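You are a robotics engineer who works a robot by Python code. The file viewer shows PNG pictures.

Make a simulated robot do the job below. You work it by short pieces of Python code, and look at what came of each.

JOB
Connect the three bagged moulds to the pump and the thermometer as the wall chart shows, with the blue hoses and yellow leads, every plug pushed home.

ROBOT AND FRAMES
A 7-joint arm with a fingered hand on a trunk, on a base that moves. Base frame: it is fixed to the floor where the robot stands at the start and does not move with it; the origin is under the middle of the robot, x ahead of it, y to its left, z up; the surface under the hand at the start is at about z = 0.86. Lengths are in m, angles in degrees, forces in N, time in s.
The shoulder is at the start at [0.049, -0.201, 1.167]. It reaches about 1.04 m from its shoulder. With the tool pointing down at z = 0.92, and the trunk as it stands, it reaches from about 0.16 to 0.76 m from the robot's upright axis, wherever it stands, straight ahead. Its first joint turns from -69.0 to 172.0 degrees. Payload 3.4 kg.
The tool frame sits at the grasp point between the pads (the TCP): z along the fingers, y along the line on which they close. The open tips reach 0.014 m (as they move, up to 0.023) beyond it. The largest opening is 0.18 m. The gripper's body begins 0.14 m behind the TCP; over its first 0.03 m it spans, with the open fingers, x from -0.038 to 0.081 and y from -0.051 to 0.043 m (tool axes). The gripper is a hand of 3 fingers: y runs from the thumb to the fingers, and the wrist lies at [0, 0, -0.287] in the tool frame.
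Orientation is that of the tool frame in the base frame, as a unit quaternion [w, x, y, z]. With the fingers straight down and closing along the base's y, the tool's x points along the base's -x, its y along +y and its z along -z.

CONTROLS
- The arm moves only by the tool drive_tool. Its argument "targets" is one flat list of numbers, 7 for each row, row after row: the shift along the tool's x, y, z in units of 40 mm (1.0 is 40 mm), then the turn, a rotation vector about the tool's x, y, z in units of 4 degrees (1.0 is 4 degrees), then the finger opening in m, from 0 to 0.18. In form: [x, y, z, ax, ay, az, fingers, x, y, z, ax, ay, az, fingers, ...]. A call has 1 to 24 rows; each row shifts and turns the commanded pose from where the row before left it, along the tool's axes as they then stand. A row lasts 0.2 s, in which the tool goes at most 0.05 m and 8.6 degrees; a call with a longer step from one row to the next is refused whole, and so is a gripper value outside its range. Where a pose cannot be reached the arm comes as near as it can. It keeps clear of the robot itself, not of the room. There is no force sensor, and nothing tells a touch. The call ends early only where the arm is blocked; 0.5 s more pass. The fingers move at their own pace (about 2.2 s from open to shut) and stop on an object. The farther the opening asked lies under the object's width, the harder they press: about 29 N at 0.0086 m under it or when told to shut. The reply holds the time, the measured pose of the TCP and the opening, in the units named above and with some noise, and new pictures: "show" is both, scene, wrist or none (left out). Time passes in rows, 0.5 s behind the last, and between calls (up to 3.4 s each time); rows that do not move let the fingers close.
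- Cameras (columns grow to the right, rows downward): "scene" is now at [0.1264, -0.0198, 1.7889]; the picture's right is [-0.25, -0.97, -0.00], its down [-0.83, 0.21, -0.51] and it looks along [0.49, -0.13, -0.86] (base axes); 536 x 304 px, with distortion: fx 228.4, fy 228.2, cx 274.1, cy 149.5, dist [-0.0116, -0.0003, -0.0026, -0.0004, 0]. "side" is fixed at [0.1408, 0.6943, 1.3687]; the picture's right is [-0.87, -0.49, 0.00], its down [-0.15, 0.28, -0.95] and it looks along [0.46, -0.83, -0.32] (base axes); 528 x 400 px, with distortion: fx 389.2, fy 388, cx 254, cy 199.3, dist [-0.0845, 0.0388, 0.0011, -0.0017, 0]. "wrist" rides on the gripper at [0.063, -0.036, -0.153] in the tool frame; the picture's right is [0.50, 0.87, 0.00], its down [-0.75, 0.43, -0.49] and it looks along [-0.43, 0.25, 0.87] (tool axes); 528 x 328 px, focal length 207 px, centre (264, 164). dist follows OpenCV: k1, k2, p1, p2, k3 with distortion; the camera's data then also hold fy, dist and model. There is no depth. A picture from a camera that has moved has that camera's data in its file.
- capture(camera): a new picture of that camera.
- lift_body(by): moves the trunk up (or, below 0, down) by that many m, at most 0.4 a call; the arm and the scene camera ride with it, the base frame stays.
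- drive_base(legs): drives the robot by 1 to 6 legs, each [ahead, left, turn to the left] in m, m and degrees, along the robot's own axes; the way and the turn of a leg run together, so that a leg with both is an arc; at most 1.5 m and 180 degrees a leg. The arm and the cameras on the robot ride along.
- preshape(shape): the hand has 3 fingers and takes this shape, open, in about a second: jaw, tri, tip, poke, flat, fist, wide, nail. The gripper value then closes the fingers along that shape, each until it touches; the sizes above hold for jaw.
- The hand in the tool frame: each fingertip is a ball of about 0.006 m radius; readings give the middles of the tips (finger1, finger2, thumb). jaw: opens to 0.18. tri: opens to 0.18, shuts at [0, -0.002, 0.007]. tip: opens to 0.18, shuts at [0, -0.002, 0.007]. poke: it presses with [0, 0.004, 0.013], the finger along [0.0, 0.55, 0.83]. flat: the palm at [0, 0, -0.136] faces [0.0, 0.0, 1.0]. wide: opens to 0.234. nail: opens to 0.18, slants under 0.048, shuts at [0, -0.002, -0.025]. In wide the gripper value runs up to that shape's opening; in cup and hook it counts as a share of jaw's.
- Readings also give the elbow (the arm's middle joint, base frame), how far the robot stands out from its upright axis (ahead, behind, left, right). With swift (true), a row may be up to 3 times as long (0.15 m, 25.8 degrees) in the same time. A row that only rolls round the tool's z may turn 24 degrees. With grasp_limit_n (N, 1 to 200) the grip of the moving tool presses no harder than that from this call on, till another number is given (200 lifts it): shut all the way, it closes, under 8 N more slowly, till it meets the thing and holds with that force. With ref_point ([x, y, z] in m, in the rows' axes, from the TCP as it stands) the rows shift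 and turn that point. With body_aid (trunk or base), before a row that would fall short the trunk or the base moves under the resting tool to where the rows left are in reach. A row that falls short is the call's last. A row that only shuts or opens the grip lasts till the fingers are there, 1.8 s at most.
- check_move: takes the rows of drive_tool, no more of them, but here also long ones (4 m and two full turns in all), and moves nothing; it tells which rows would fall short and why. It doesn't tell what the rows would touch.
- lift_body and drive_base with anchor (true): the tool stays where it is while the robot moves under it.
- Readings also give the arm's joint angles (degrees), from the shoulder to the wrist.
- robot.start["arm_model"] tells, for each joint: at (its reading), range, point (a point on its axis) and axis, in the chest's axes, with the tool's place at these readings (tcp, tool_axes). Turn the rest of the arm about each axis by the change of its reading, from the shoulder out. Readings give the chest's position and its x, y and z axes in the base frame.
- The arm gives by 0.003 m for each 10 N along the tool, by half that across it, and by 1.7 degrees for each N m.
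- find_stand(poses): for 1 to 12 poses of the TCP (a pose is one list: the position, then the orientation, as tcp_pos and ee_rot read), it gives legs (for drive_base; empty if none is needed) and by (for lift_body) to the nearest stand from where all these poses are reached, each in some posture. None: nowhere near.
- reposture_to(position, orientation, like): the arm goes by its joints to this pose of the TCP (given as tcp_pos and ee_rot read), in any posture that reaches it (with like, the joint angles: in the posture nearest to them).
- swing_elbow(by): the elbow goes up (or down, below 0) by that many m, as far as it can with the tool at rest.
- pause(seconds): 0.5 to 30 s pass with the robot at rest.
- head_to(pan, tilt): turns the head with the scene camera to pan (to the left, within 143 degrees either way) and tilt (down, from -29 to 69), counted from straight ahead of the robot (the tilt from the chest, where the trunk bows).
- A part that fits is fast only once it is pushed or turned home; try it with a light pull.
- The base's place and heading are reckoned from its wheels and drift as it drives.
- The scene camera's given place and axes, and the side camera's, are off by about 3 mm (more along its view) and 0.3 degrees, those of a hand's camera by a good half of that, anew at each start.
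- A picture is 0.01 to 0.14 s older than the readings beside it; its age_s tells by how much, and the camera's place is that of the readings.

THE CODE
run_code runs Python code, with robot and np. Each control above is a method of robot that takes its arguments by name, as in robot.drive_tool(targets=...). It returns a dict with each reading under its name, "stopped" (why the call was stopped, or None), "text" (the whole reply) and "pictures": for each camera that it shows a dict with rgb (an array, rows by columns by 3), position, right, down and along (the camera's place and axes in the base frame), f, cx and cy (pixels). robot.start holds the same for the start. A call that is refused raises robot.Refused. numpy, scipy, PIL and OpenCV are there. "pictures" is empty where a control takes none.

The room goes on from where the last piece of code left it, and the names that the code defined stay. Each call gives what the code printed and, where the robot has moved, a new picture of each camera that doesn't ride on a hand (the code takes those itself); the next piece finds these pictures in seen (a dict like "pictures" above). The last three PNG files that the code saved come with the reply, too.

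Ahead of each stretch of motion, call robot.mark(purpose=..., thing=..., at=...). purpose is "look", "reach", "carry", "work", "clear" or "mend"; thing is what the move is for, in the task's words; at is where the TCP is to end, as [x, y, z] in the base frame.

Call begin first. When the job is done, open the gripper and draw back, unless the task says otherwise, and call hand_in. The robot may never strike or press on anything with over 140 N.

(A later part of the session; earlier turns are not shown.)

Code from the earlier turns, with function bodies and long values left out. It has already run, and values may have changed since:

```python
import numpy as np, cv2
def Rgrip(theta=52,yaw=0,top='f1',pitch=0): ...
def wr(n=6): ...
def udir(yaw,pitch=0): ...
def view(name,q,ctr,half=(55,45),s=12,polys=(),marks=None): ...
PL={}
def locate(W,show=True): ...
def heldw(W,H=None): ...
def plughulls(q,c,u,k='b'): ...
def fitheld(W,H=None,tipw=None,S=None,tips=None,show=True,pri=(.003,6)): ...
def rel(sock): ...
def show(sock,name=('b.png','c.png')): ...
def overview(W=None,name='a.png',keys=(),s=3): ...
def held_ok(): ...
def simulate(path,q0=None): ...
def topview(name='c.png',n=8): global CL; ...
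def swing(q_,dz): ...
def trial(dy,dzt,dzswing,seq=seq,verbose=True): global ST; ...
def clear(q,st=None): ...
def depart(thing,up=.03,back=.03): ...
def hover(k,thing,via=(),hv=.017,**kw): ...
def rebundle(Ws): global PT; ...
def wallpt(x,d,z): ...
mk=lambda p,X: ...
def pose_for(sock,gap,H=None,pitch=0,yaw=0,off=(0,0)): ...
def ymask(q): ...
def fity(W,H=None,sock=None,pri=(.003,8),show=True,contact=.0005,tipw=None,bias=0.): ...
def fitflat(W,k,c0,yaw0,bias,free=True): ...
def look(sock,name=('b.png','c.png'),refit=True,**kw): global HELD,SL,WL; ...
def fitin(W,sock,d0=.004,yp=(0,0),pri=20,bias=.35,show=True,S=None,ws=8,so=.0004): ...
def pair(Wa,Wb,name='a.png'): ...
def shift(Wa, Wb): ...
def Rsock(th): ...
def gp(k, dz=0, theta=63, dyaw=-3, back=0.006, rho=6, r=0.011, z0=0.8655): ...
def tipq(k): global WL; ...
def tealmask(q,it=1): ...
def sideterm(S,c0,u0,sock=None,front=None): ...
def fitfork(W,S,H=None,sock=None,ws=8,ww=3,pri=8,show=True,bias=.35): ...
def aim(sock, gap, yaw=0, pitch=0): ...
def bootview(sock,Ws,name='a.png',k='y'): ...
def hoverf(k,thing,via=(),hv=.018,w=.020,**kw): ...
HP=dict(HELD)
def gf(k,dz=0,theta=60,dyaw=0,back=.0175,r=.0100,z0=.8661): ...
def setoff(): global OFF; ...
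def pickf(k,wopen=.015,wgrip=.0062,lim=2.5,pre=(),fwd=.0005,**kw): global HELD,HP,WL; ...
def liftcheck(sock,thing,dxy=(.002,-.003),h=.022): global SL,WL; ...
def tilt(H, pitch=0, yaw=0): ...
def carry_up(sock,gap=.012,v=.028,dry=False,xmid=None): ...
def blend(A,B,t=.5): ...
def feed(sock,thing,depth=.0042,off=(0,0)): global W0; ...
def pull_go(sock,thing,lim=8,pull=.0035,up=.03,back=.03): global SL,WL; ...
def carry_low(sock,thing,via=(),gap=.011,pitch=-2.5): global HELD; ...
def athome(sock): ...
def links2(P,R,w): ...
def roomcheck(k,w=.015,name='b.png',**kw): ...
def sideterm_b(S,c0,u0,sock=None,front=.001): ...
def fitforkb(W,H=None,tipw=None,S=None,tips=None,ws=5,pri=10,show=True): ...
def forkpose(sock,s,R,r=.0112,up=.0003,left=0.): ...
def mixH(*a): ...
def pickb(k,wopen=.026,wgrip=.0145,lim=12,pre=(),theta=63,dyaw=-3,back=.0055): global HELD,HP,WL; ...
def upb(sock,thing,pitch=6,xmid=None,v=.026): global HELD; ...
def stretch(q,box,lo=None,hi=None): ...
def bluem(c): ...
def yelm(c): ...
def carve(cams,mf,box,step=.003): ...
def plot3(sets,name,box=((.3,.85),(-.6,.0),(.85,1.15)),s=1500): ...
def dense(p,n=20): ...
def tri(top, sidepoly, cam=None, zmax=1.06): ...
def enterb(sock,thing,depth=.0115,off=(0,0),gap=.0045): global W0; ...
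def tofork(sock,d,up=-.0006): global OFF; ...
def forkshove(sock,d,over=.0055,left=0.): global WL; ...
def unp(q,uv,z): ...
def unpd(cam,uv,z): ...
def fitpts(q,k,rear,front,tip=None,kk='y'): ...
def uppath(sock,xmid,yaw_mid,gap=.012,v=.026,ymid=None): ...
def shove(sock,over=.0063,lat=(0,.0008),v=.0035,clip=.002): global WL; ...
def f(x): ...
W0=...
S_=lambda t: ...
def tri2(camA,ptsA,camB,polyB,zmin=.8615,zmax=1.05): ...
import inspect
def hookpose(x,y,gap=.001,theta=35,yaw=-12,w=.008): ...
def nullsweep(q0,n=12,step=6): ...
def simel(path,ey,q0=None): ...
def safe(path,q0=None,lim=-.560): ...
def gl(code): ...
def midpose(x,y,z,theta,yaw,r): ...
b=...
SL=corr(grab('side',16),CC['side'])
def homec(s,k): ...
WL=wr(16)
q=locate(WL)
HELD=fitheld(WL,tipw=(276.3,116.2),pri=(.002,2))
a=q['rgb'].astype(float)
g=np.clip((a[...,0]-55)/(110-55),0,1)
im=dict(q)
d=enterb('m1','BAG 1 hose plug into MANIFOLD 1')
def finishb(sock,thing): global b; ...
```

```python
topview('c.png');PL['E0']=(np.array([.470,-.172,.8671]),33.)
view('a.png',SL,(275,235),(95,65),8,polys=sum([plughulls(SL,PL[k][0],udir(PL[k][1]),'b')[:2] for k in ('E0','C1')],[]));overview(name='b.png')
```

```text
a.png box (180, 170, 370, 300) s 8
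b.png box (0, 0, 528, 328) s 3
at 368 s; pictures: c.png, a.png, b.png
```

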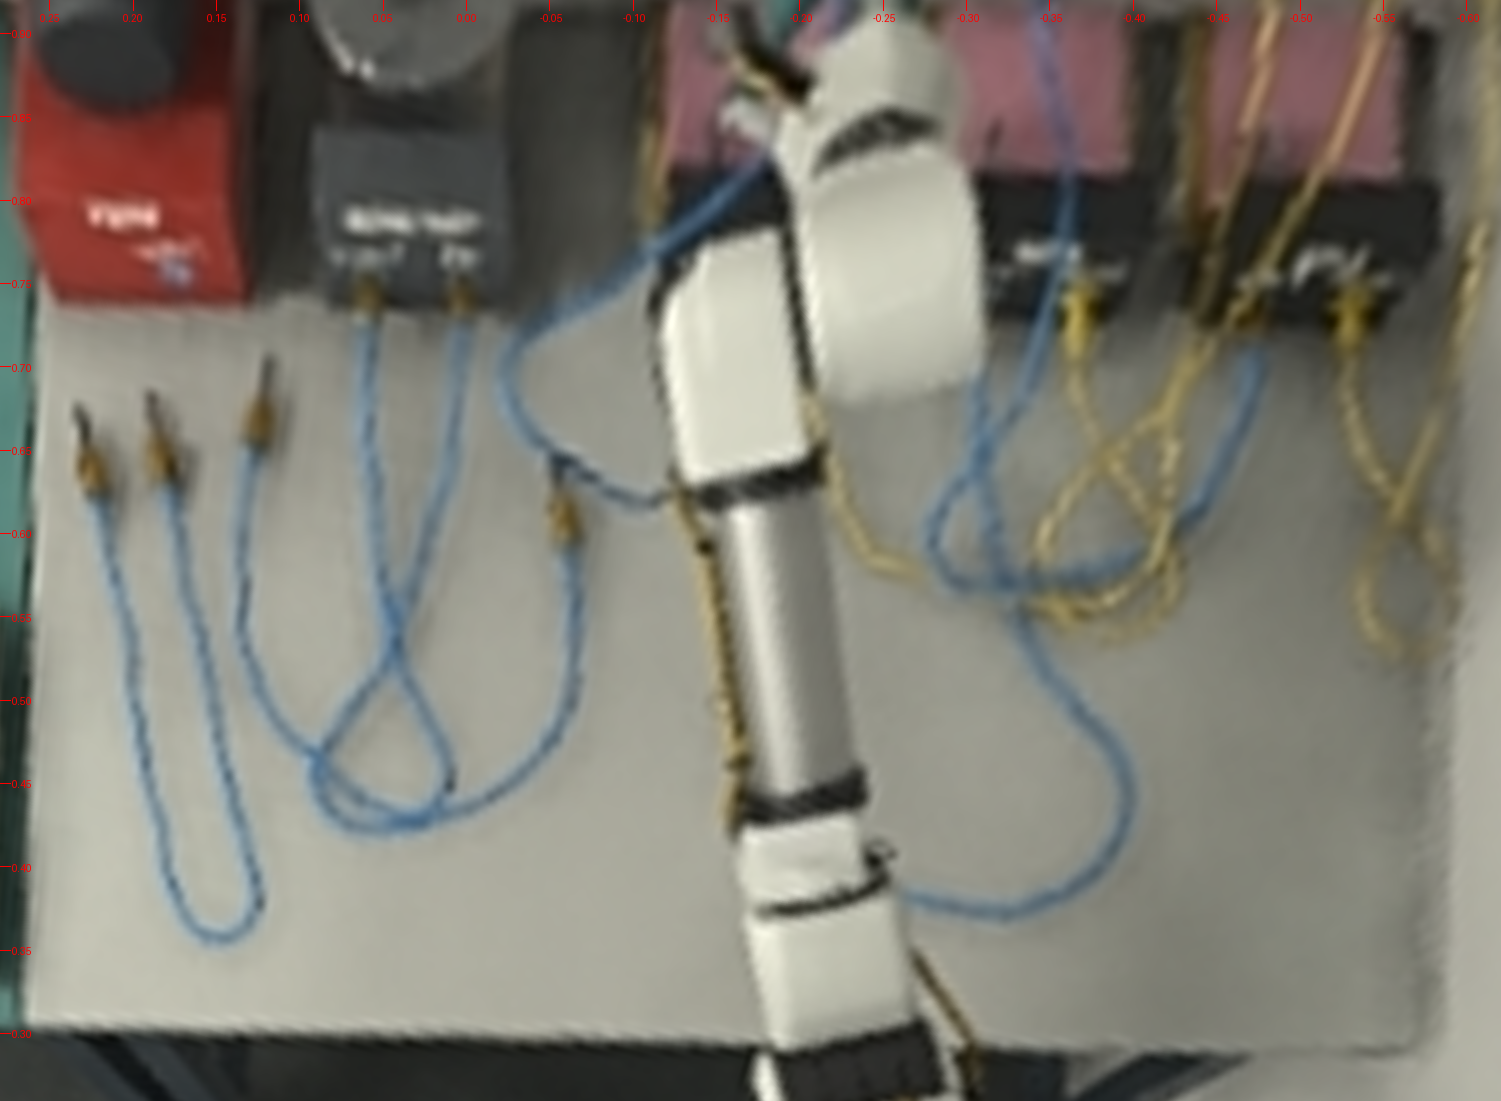

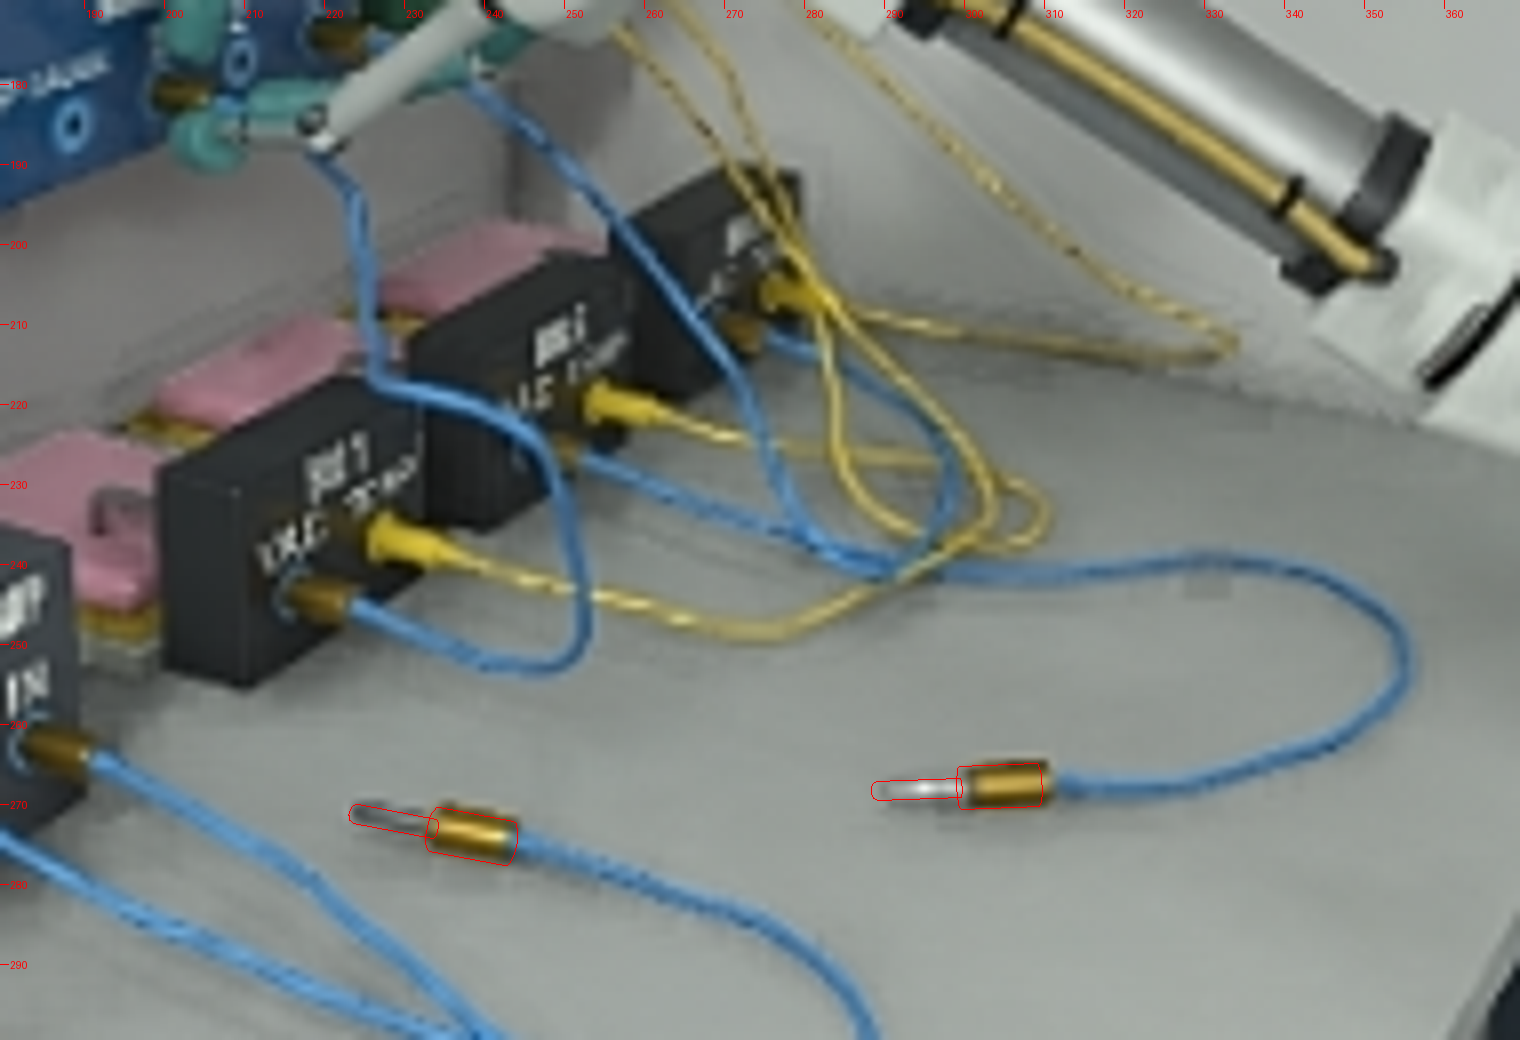

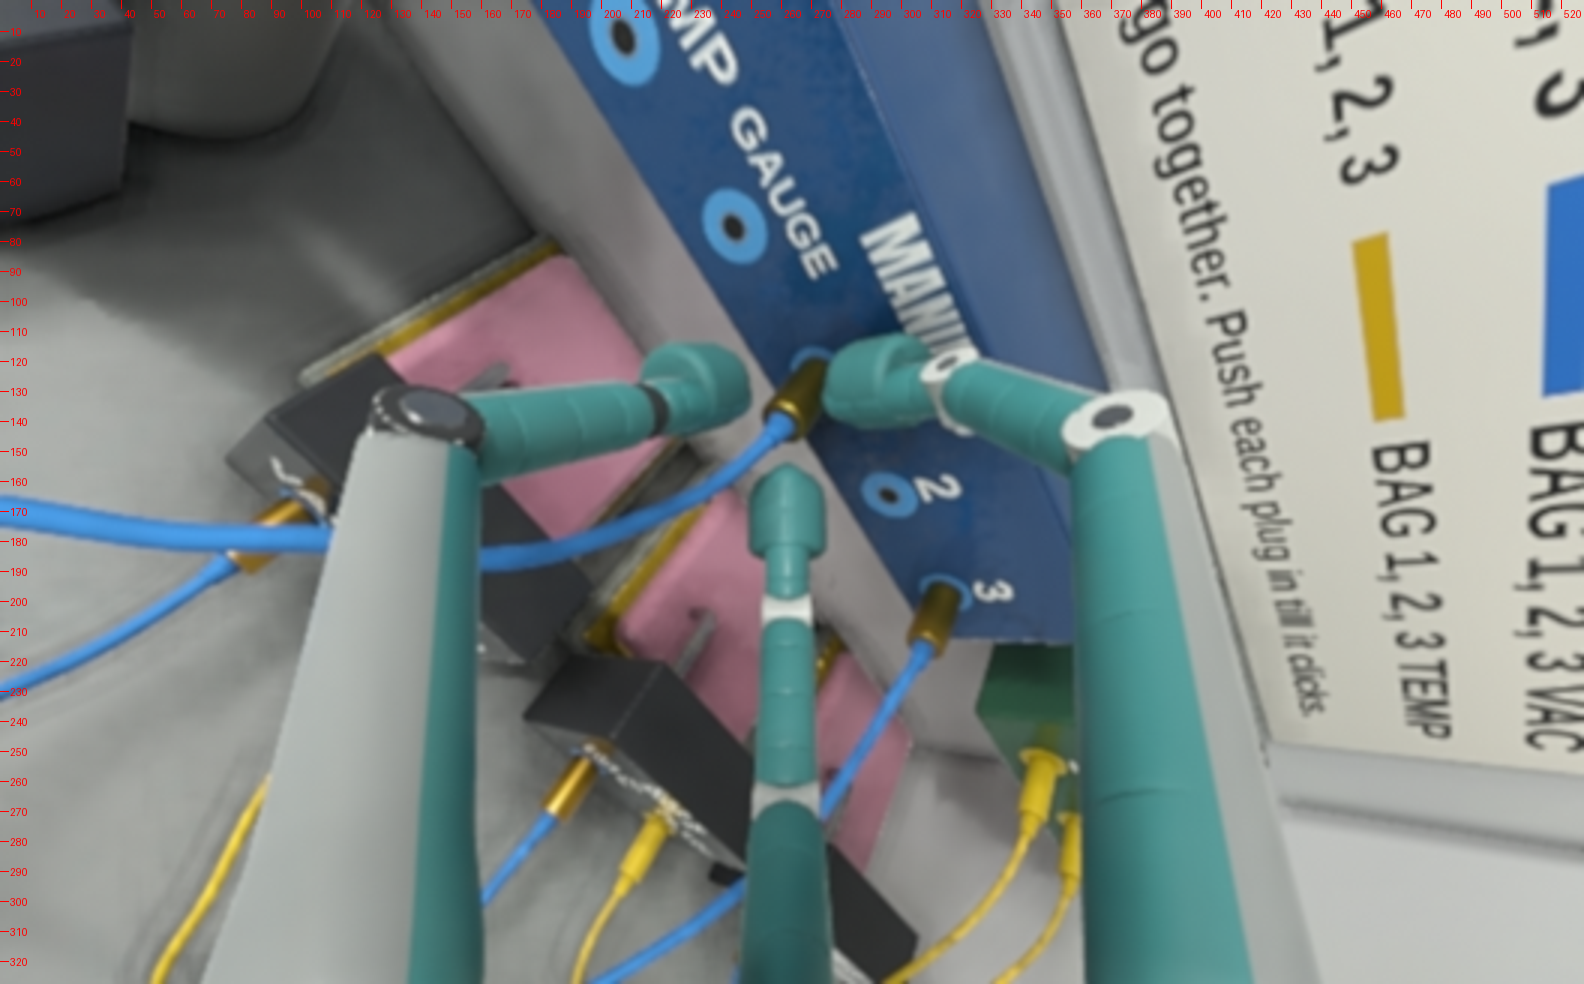

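```python
DL,e=tri([(760,170),(660,245),(560,310),(510,360),(520,420),(570,465),(640,500)],[(215,186),(219,189),(224,195),(225,205),(226.5,217),(237,219),(246,224),(250,232),(252.5,245),(248,252),(238,251),(224,245)]);print(np.c_[DL,e].round(3))
PL['E0']=(np.array([.468,-.173,.8671]),34.)
via=list(b)+[(np.array([.66,-.20,1.075]),Rgrip(61,3),.026),(np.array([.54,-.195,1.00]),Rgrip(62,17),.026),(np.array([.475,-.183,.94]),Rgrip(63,27),.026)]
if hover('E0','BAG 2 hose plug for MANIFOLD 2',via=via,dyaw=-3): setoff();roomcheck('E0',w=.026,theta=63,dyaw=-3,back=.0055,r=.0151,z0=.8685)
```

```text
[[ 0.707 -0.154  1.026  0.11 ]
 [ 0.671 -0.103  1.022  0.155]
 [ 0.634 -0.051  1.028  0.194]
 [ 0.605 -0.025  1.034  0.111]
 [ 0.577 -0.03   1.028  0.209]
 [ 0.572 -0.057  0.995  0.182]
 [ 0.583 -0.099  0.936  1.47 ]]
predicted {'low': 0.111, 'ymin': -0.453, 'elbow': array([-0.12, -0.38,  1.06]), 'q': array([-29.,  29.,  -9., 128.,  33., -30.,  45.])} min y -0.454 max j7 76.0
t 372.2 stop None tcp [0.4608, -0.1792, 0.8935] err mm [ 0.2 -0.8  1.8] deg [-0.1 -0.1 -0.1] w 0.0265 
   q [-28.7, 28.6, -9.1, 127.6, 32.5, -30.1, 45.3] elb [-0.1153, -0.3795, 1.0555] tips [[0.0171, 0.01, 0.0073], [-0.0159, 0.0102, 0.0065], [0.0003, -0.0193, 0.0068]]
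E0 (array([ 0.4679, -0.172 ,  0.8671]), np.float64(35.76582220968167)) moved mm [-0.1  1.   0. ]
a.png box (194, 96, 304, 180) s 11
OFF [0.5514 0.5955 1.0161]
thumb least room 19.5 mm at link point 4 [ 0.432 -0.163  0.87 ]
f2 least room 18.5 mm at link point 3 [ 0.467 -0.204  0.867]
b.png box (100, 80, 360, 300) s 5
at 372 s; pictures: scene, side, a.png, b.png
```

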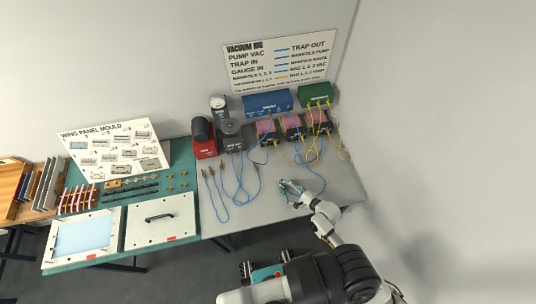

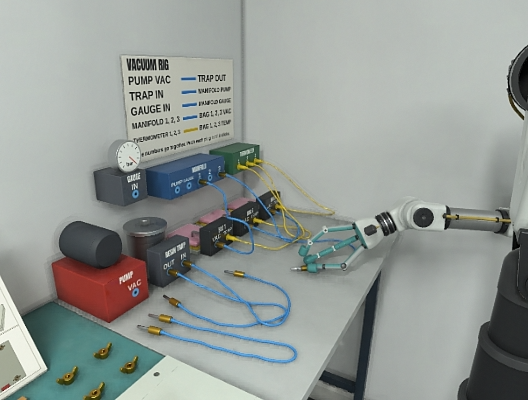

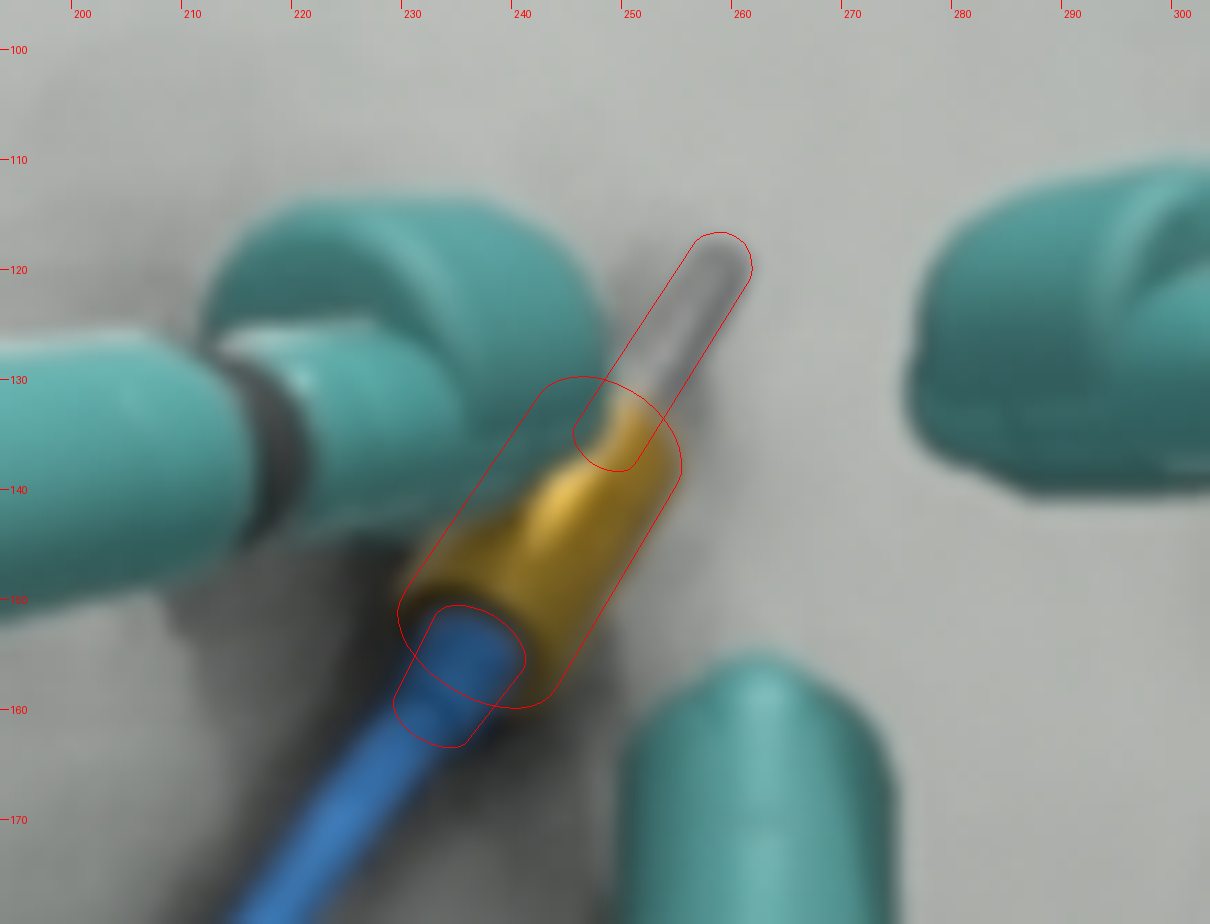

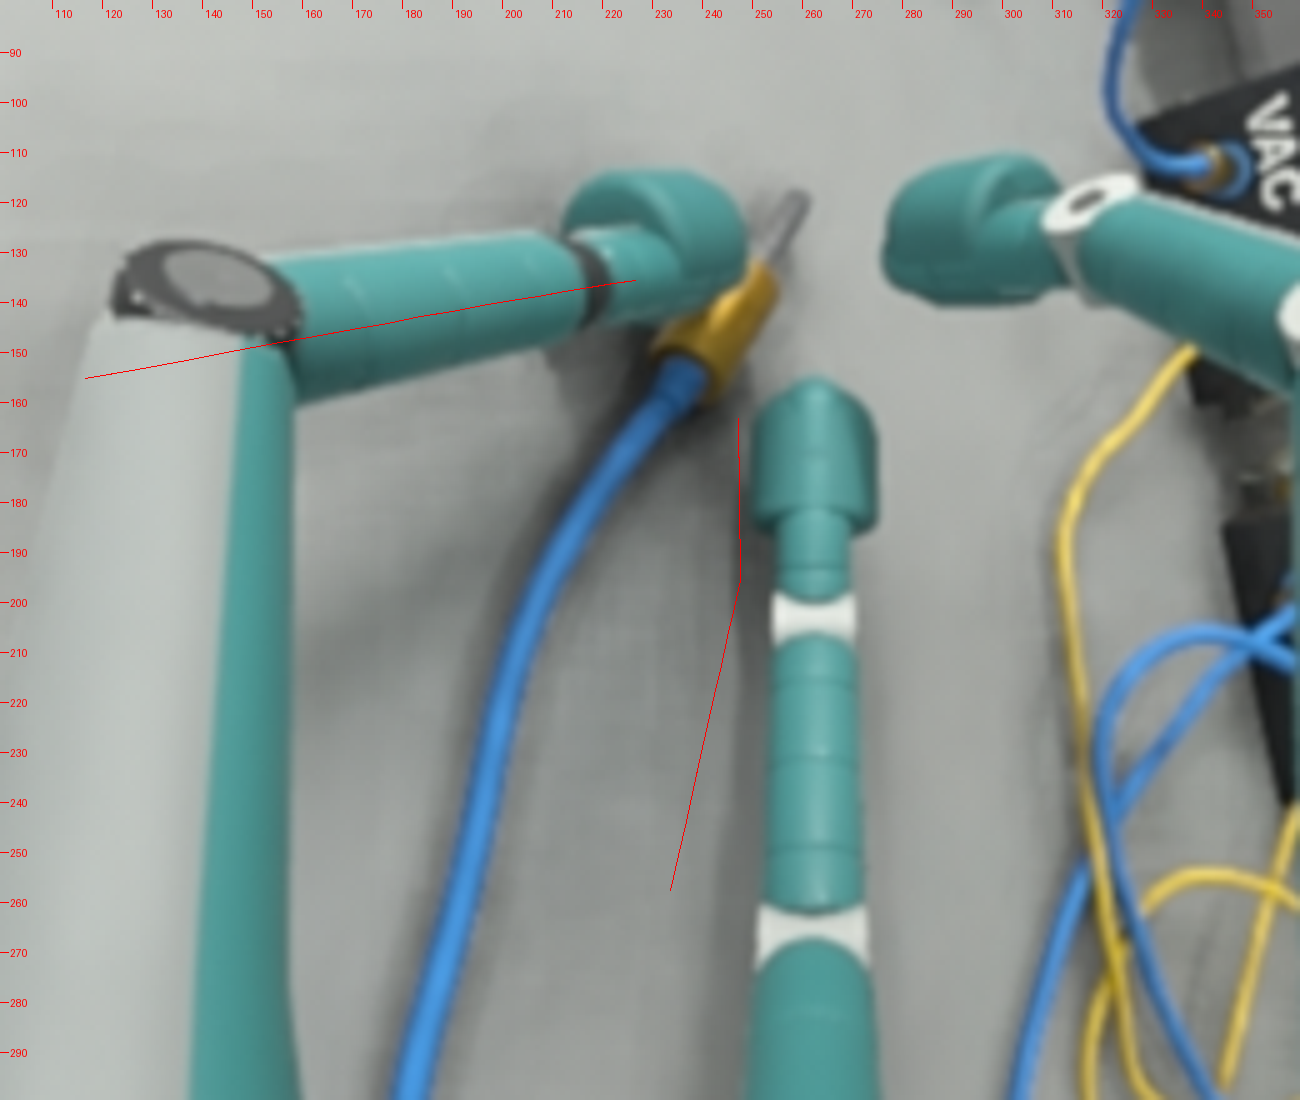

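```python
ok=pickb('E0',dyaw=-3);print(ok)
```

```text
t 373.6 stop None tcp [0.4608, -0.1781, 0.8775] err mm [ 0.3 -0.8  1.3] deg [ 0.3 -0.1  0. ] w 0.0264 
   q [-28.0, 31.1, -10.7, 125.1, 35.7, -27.1, 43.4] elb [-0.1087, -0.3956, 1.0614] tips [[0.0171, 0.01, 0.0073], [-0.0159, 0.0111, 0.0067], [0.0004, -0.0177, 0.0075]]
t 374.7 stop None tcp [0.4608, -0.1775, 0.8763] err mm [ 0.3 -0.2  1.1] deg [0.  0.1 0.2] w 0.0158 
   q [-27.8, 31.1, -10.8, 124.8, 35.8, -27.0, 43.3] elb [-0.1071, -0.3967, 1.0612] tips [[0.0073, 0.0043, 0.0049], [-0.0103, 0.0079, 0.0058], [0.0, -0.0131, 0.0057]]
E0 (array([ 0.4699, -0.1724,  0.8671]), np.float64(38.82103947129966)) moved mm [ 2.  -0.4  0. ]
a.png box (210, 93, 320, 177) s 11
rings {'mP': (0.0, 0.1, 1.0), 'm2': (0.0, -0.0, 1.0)}
fit-cmd mm [ 0.2 -0.2  0.6] deg [0.05 0.04 0.04]
along [-2.2 -8.7 -7.1] left [  0.9 -10.4  12.9] z [881.1 868.7 867.4]
a.png box (225, 100, 305, 170) s 12
held c [-2.9 -0.9 13.3] [0.443 0.135 0.886]
True
at 375 s; pictures: scene, side, a.png
```

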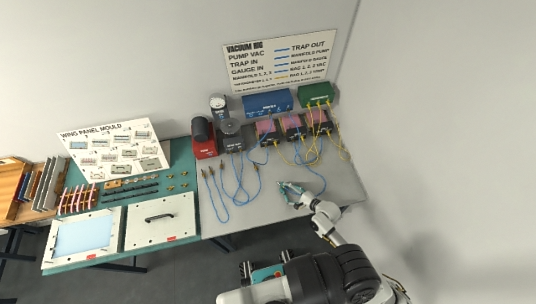

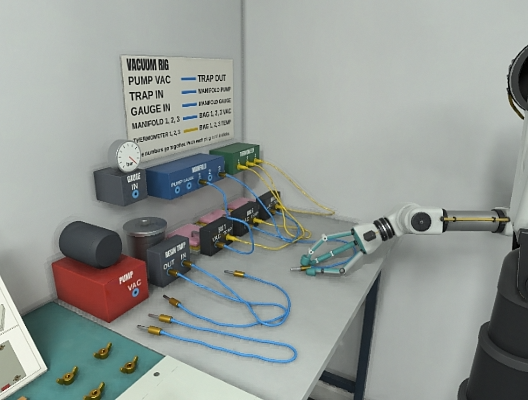

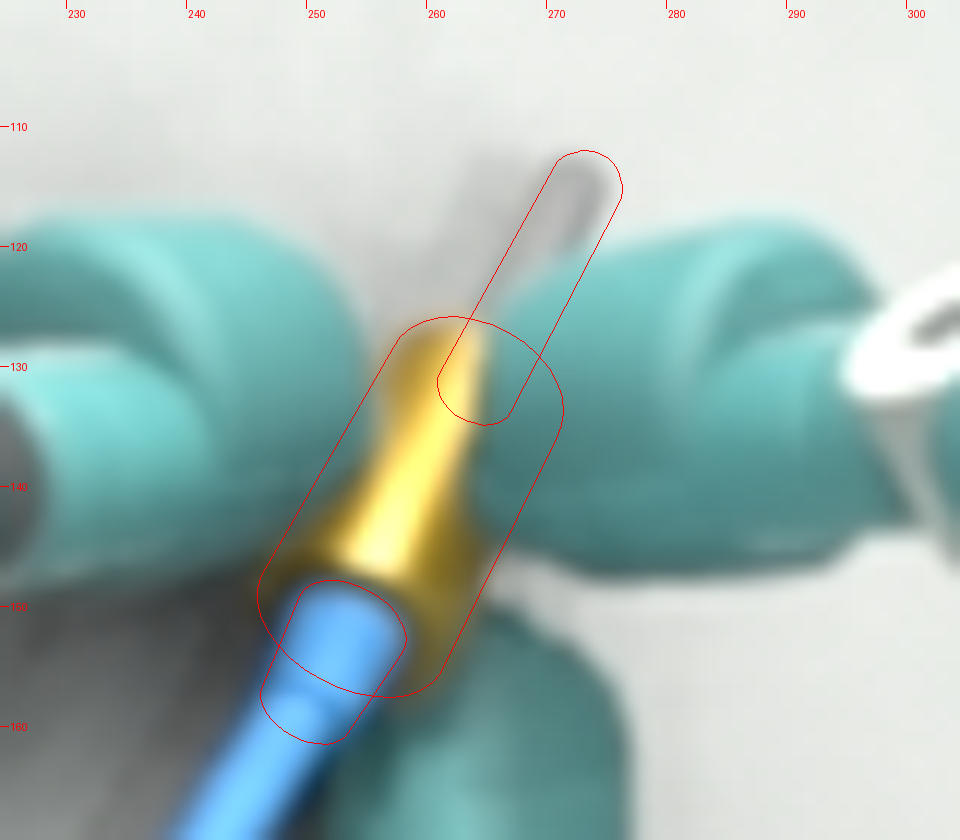

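```python
print(upb('m2','BAG 2 hose plug to MANIFOLD 2',pitch=4,xmid=.51,v=.028))
```

```text
16 rows {'low': 0.282, 'ymin': -0.267, 'elbow': array([ 0.2 , -0.2 ,  1.03]), 'q': array([ 23.,  -0.,  -9., 101., -13., -66.,  76.])} min y -0.455 max j7 76.0
path [[0.466, -0.18, 0.902], [0.49, -0.189, 0.949], [0.524, -0.2, 0.989], [0.568, -0.21, 1.018], [0.617, -0.22, 1.039], [0.669, -0.229, 1.051], [0.722, -0.238, 1.057], [0.75, -0.24, 1.06]]
t 380.2 stop None tcp [0.7571, -0.2417, 1.06] err mm [ 2.2 -1.7 -0.1] deg [-0.1  0.2  0.2] w 0.0159 
   q [22.8, 0.2, -8.9, 101.1, -12.3, -66.5, 75.8] elb [0.2016, -0.1981, 1.025] tips [[0.0081, 0.0048, 0.0048], [-0.0105, 0.0081, 0.0072], [0.0, -0.0135, 0.0066]]
rings {'m2': (-0.1, 0.0, 1.0)}
fit-cmd mm [ 1.4 -0.9 -0.3] deg [-0.11  0.17  0.18]
held dx mm [-1.5  0.9  0.3] yaw,pitch [-1.3  3.9] tipdist [13.4 11.9 12.2] tool c [-2.1 -1.2 11.2] u [0.534 0.214 0.818]
tip-socket mm: along -12.1 left -1.2 up 2.0 | yaw -1.1 pitch 3.7
b.png box (228, 98, 308, 168) s 14
c.png box (191, 159, 247, 195) s 20
a.png box (259, 106, 295, 136) s 26
True
at 380 s; pictures: scene, side, b.png, c.png, a.png
```

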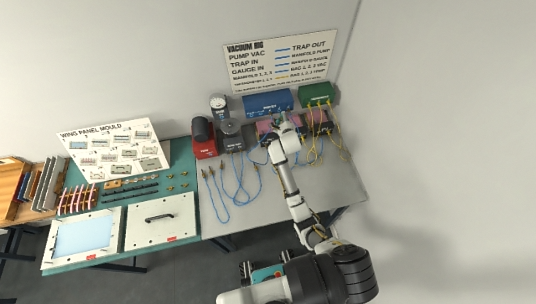

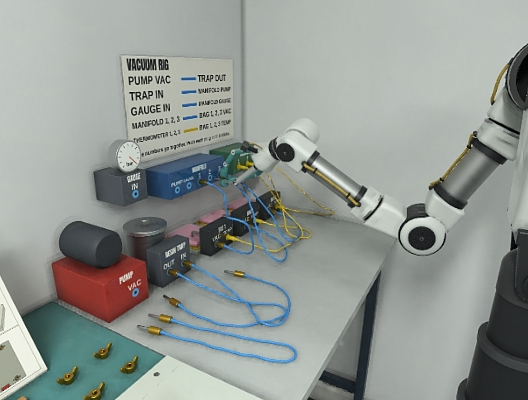

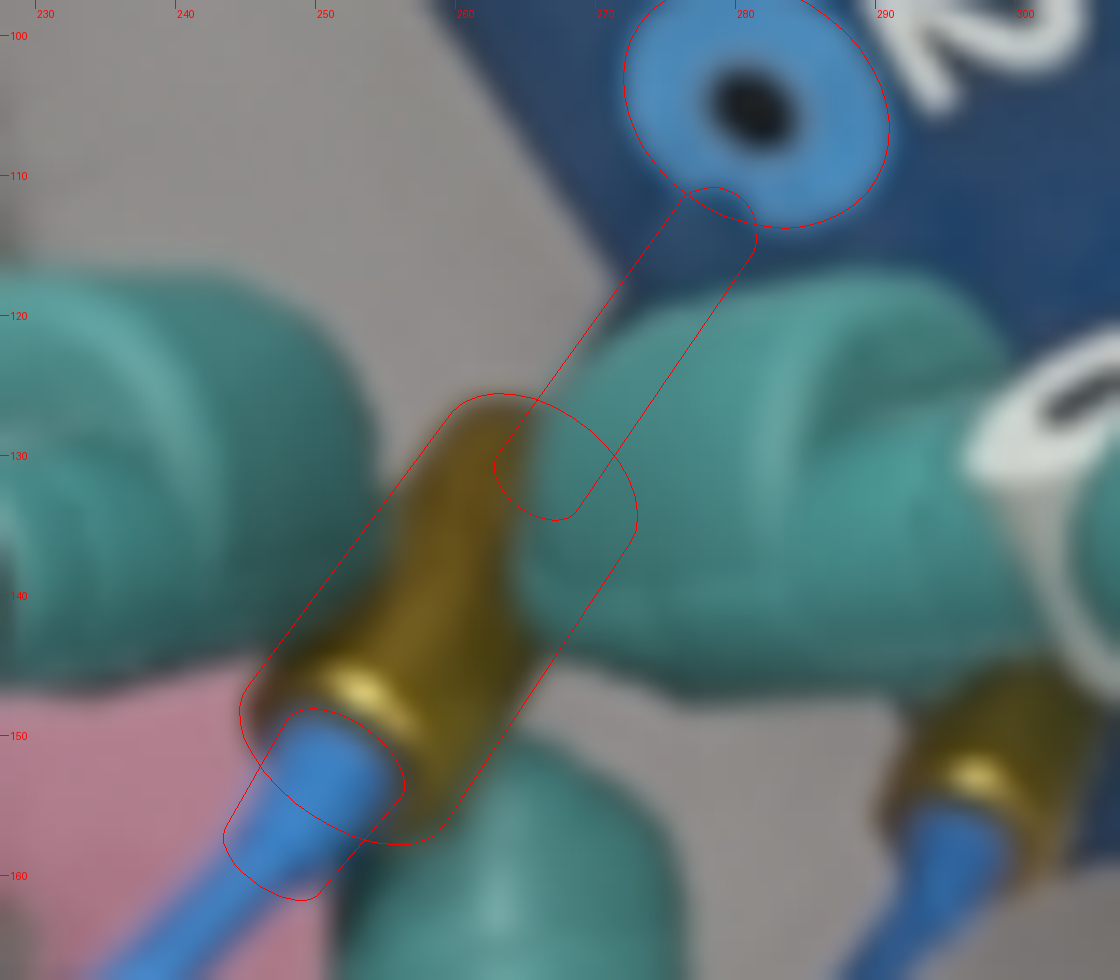

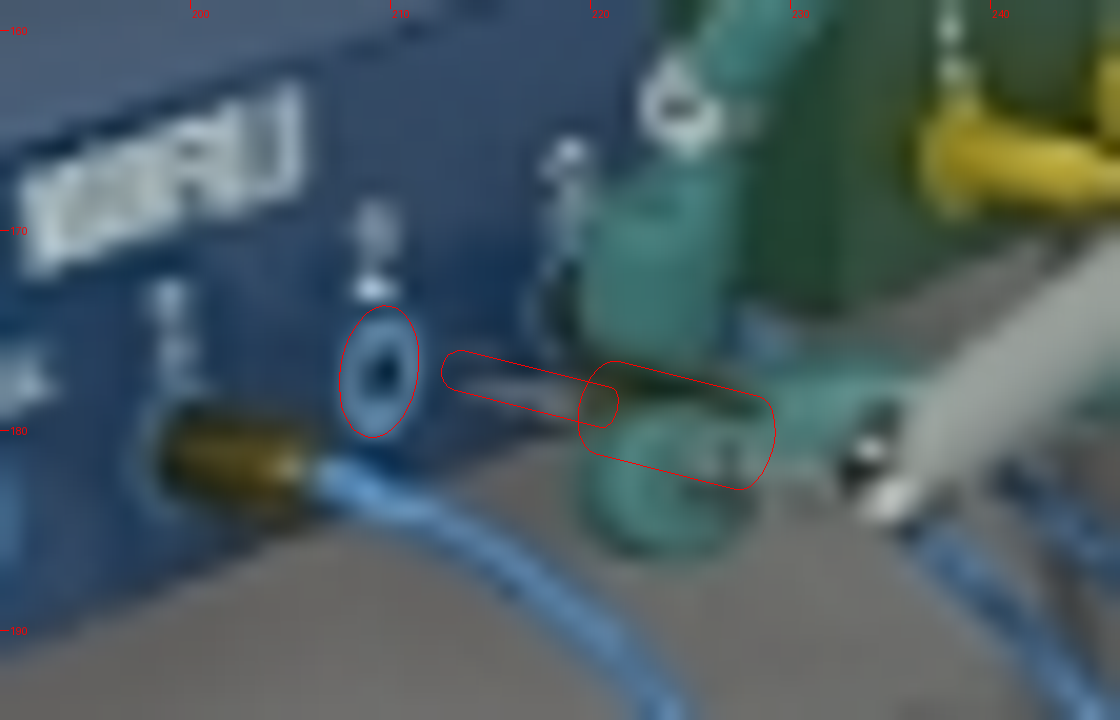

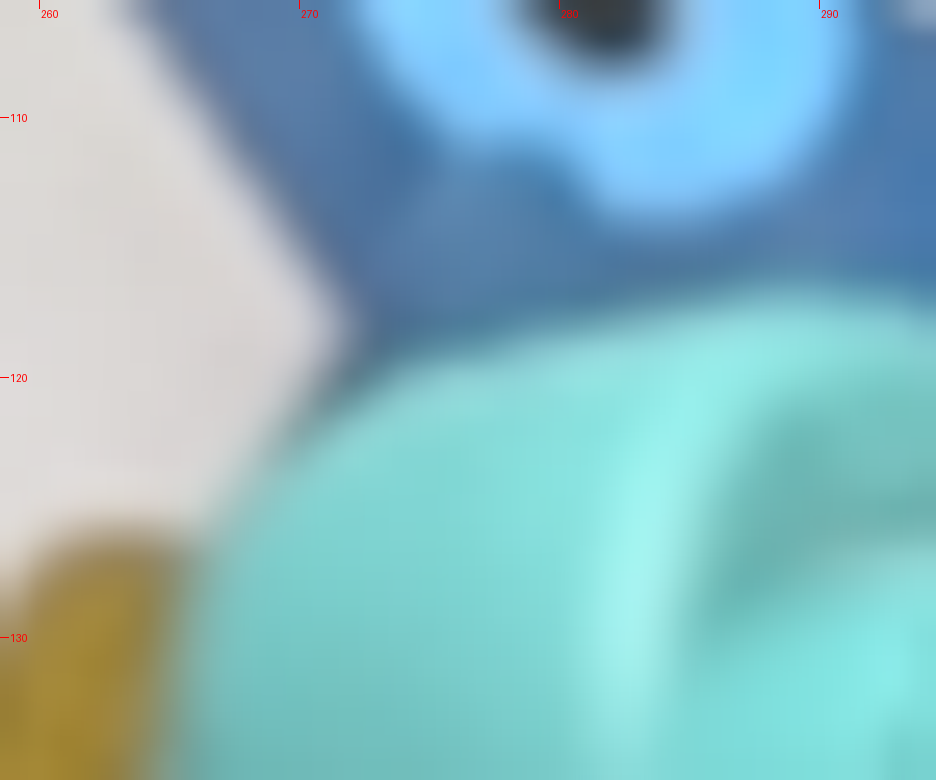

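```python
HELD=fitheld(WL,tipw=(278.0,114.2),pri=(.002,2));rel('m2')
d=enterb('m2','BAG 2 hose plug into MANIFOLD 2');print(d)
if d and d>.009: print(finishb('m2','BAG 2 hose plug in MANIFOLD 2'))
else: pair(W0,WL)
```

```text
held dx mm [-0.1  0.  -0.1] yaw,pitch [-0.  -0.6] tipdist [13.5 11.9 12.1] tool c [-2.2 -1.3 11.1] u [0.526 0.211 0.824]
tip-socket mm: along -12.2 left -1.3 up 1.5 | yaw -1.2 pitch 3.1
t 382.3 stop None tcp [0.7776, -0.2407, 1.0615] err mm [-1.4 -0.4  0.2] deg [ 0.  -0.  -0.2] w 0.0159 
   q [27.6, 0.5, -8.6, 96.3, -9.6, -69.1, 74.5] elb [0.2262, -0.201, 1.0398] tips [[0.0081, 0.0048, 0.0048], [-0.0105, 0.0081, 0.0072], [0.0, -0.0135, 0.0066]]
fit-cmd mm [-0.5 -0.4  0.1] deg [ 0.05  0.03 -0.12]
held dx mm [-0.1 -0.1  0.3] yaw,pitch [-1.3 -0.3] tipdist [13.1 11.9 12.2] tool c [-2.1 -1.1 10.8] u [0.512 0.228 0.828]
tip-socket mm: along 9.4 left -0.8 up 0.6 | yaw -1.6 pitch -0.2
b.png box (228, 98, 308, 168) s 14
c.png box (191, 159, 247, 195) s 20
tips (along,left,up) mm
 [[-31.7   0.3  13.9]
 [-38.8 -11.3   0.6]
 [-38.2  12.7  -0.6]]
0.009404238405492355
t 384.2 stop None tcp [0.7629, -0.242, 1.0606] err mm [-0.  -0.8  0.7] deg [-0.1  0.2 -0.3] w 0.0242 
   q [22.8, 3.1, -7.8, 101.7, -4.1, -64.6, 70.3] elb [0.2007, -0.2175, 1.0268] tips [[0.0147, 0.0092, 0.0075], [-0.0157, 0.0101, 0.0067], [-0.0004, -0.0173, 0.0065]]
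fit-cmd mm [ 0.3 -0.9  1.1] deg [-0.1   0.13 -0.27]
depth mm wrist 9.5 side 6.2 | tips along [-40.9 -54.6 -54.9]
b.png box (220, 93, 310, 169) s 12
c.png box (191, 159, 247, 195) s 18
tips (along,left,up) mm
 [[-40.9  -1.2  19.6]
 [-54.6 -17.2  -2.4]
 [-54.9  14.2  -2.7]]
trim [ 0.   1.2 -1.3]
fit-cmd mm [-0.1 -0.2  0.7] deg [-0.09  0.1  -0.07]
tips (along,left,up) mm
 [[-45.6   2.4  11.5]
 [-52.5  -7.7  -1.4]
 [-52.1   9.   -0.2]]
t 387.9 stop None tcp [0.788, -0.2412, 1.0627] err mm [-5.3 -0.1  3.4] deg [-0.2  0.3 -0.2] w 0.0081 
   q [26.5, 3.6, -8.5, 95.9, -3.3, -62.7, 71.0] elb [0.2188, -0.2228, 1.0406] tips [[0.005, 0.0029, 0.0067], [-0.0097, 0.0052, 0.007], [0.0006, -0.0085, 0.0072]]
fit-cmd mm [-5.   0.8  3.5] deg [-0.12  0.27 -0.11]
tips (along,left,up) mm
 [[-22.3   1.7  11.8]
 [-27.9  -7.6   1.7]
 [-26.7   9.4   3.3]]
advance 30.3, arm gives 5.0
t.png box (231, 120, 281, 170) s 14
pull: hand moved -3.7, arm gives 0.8
fit-cmd mm [-0.2 -0.8  0. ] deg [-0.15  0.22 -0.15]
depth mm wrist 30.5 side 22.8 | tips along [-21.  -34.4 -34.5]
b.png box (222, 93, 312, 169) s 12
c.png box (191, 159, 247, 195) s 18
t.png box (234, 117, 284, 167) s 14
t.png box (236, 114, 286, 164) s 14
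True
at 390 s; pictures: scene, side, c.png, t.png, a.png
```

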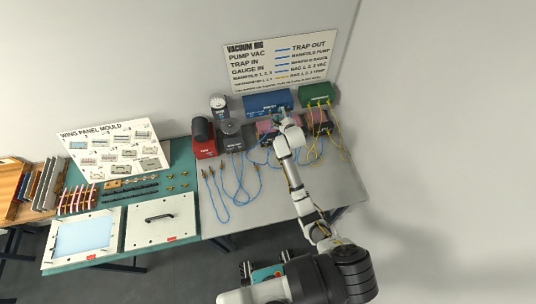

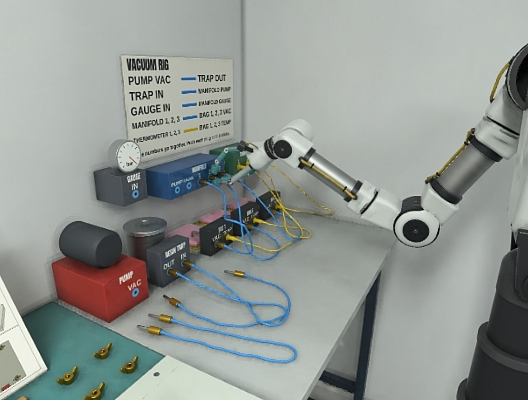

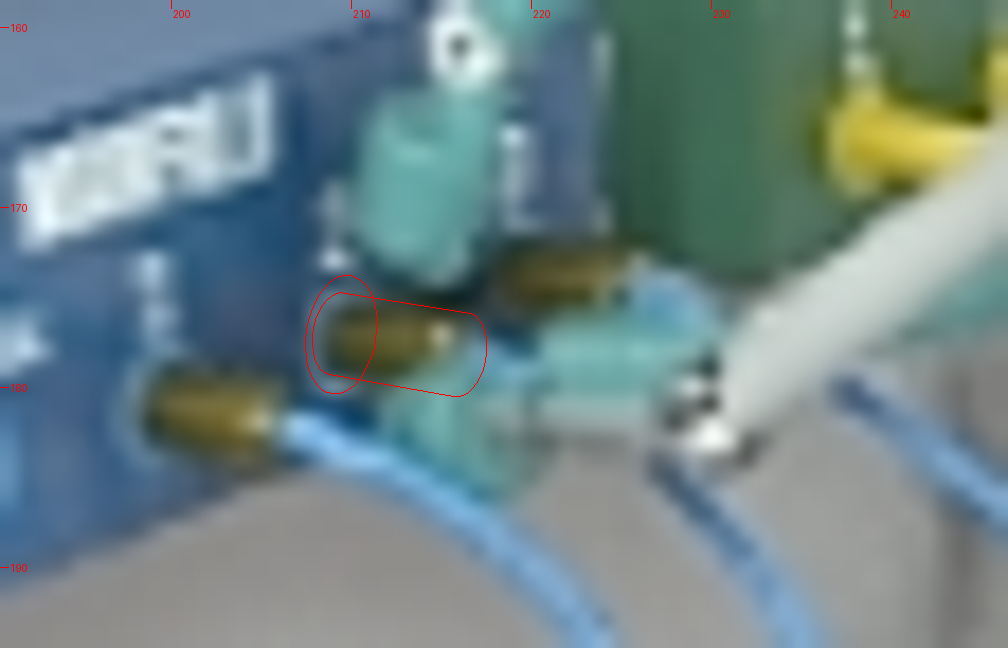

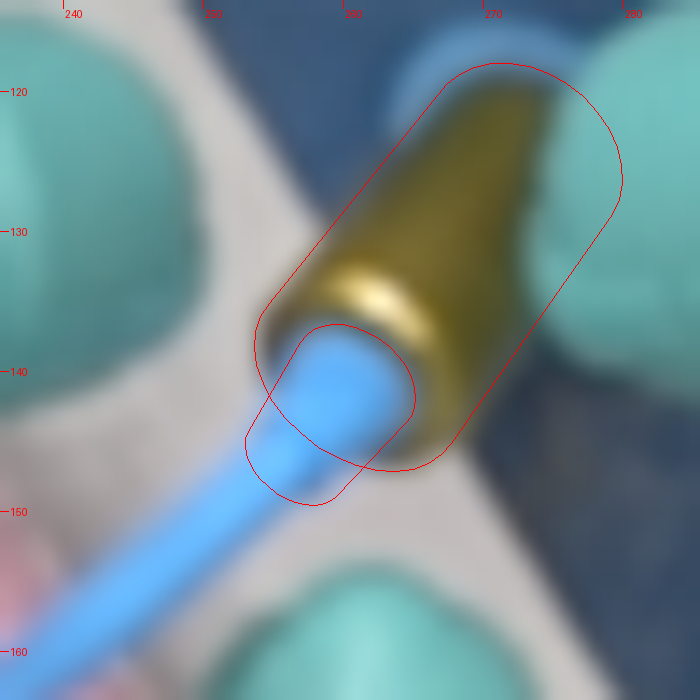

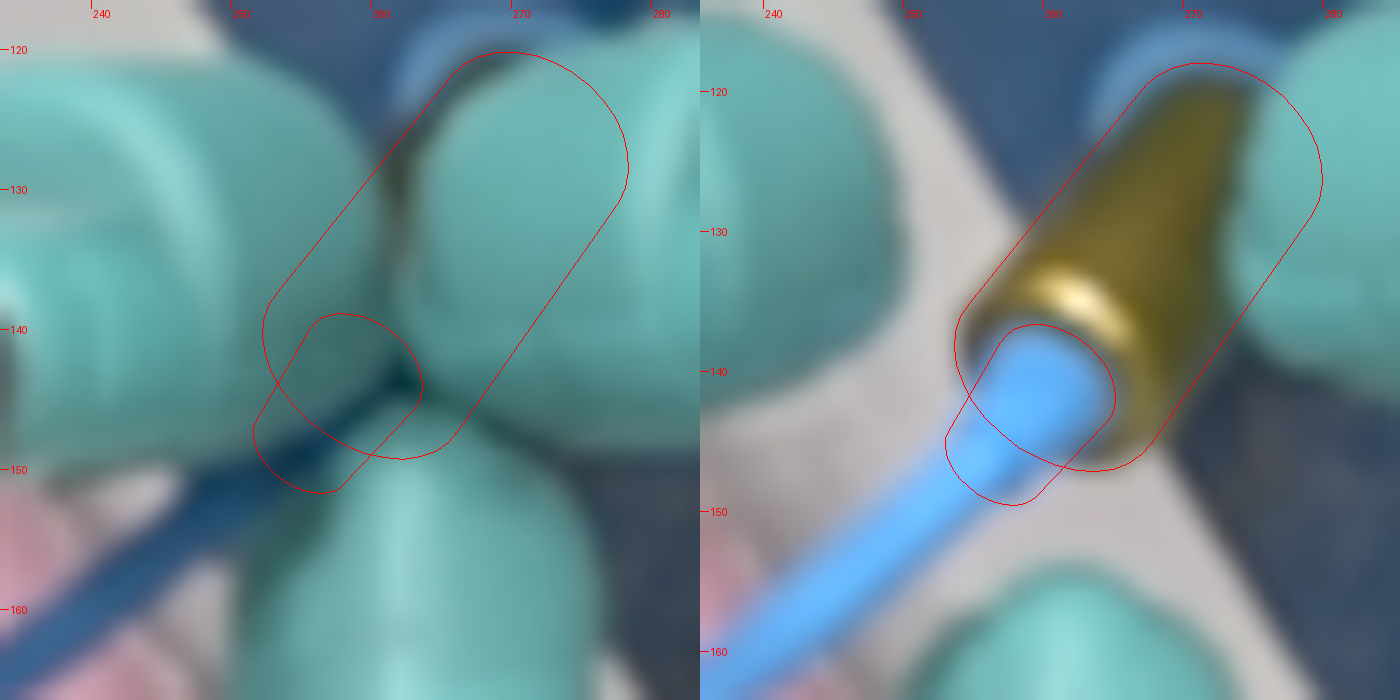

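```python
topview('c.png');view('a.png',SL,(255,235),(85,70),8,polys=sum([plughulls(SL,PL[k][0],udir(PL[k][1]),'b')[:2] for k in ('C1',)],[]));overview(name='b.png')
```

```text
a.png box (170, 165, 340, 305) s 8
b.png box (0, 0, 528, 328) s 3
at 390 s; pictures: c.png, a.png, b.png
```

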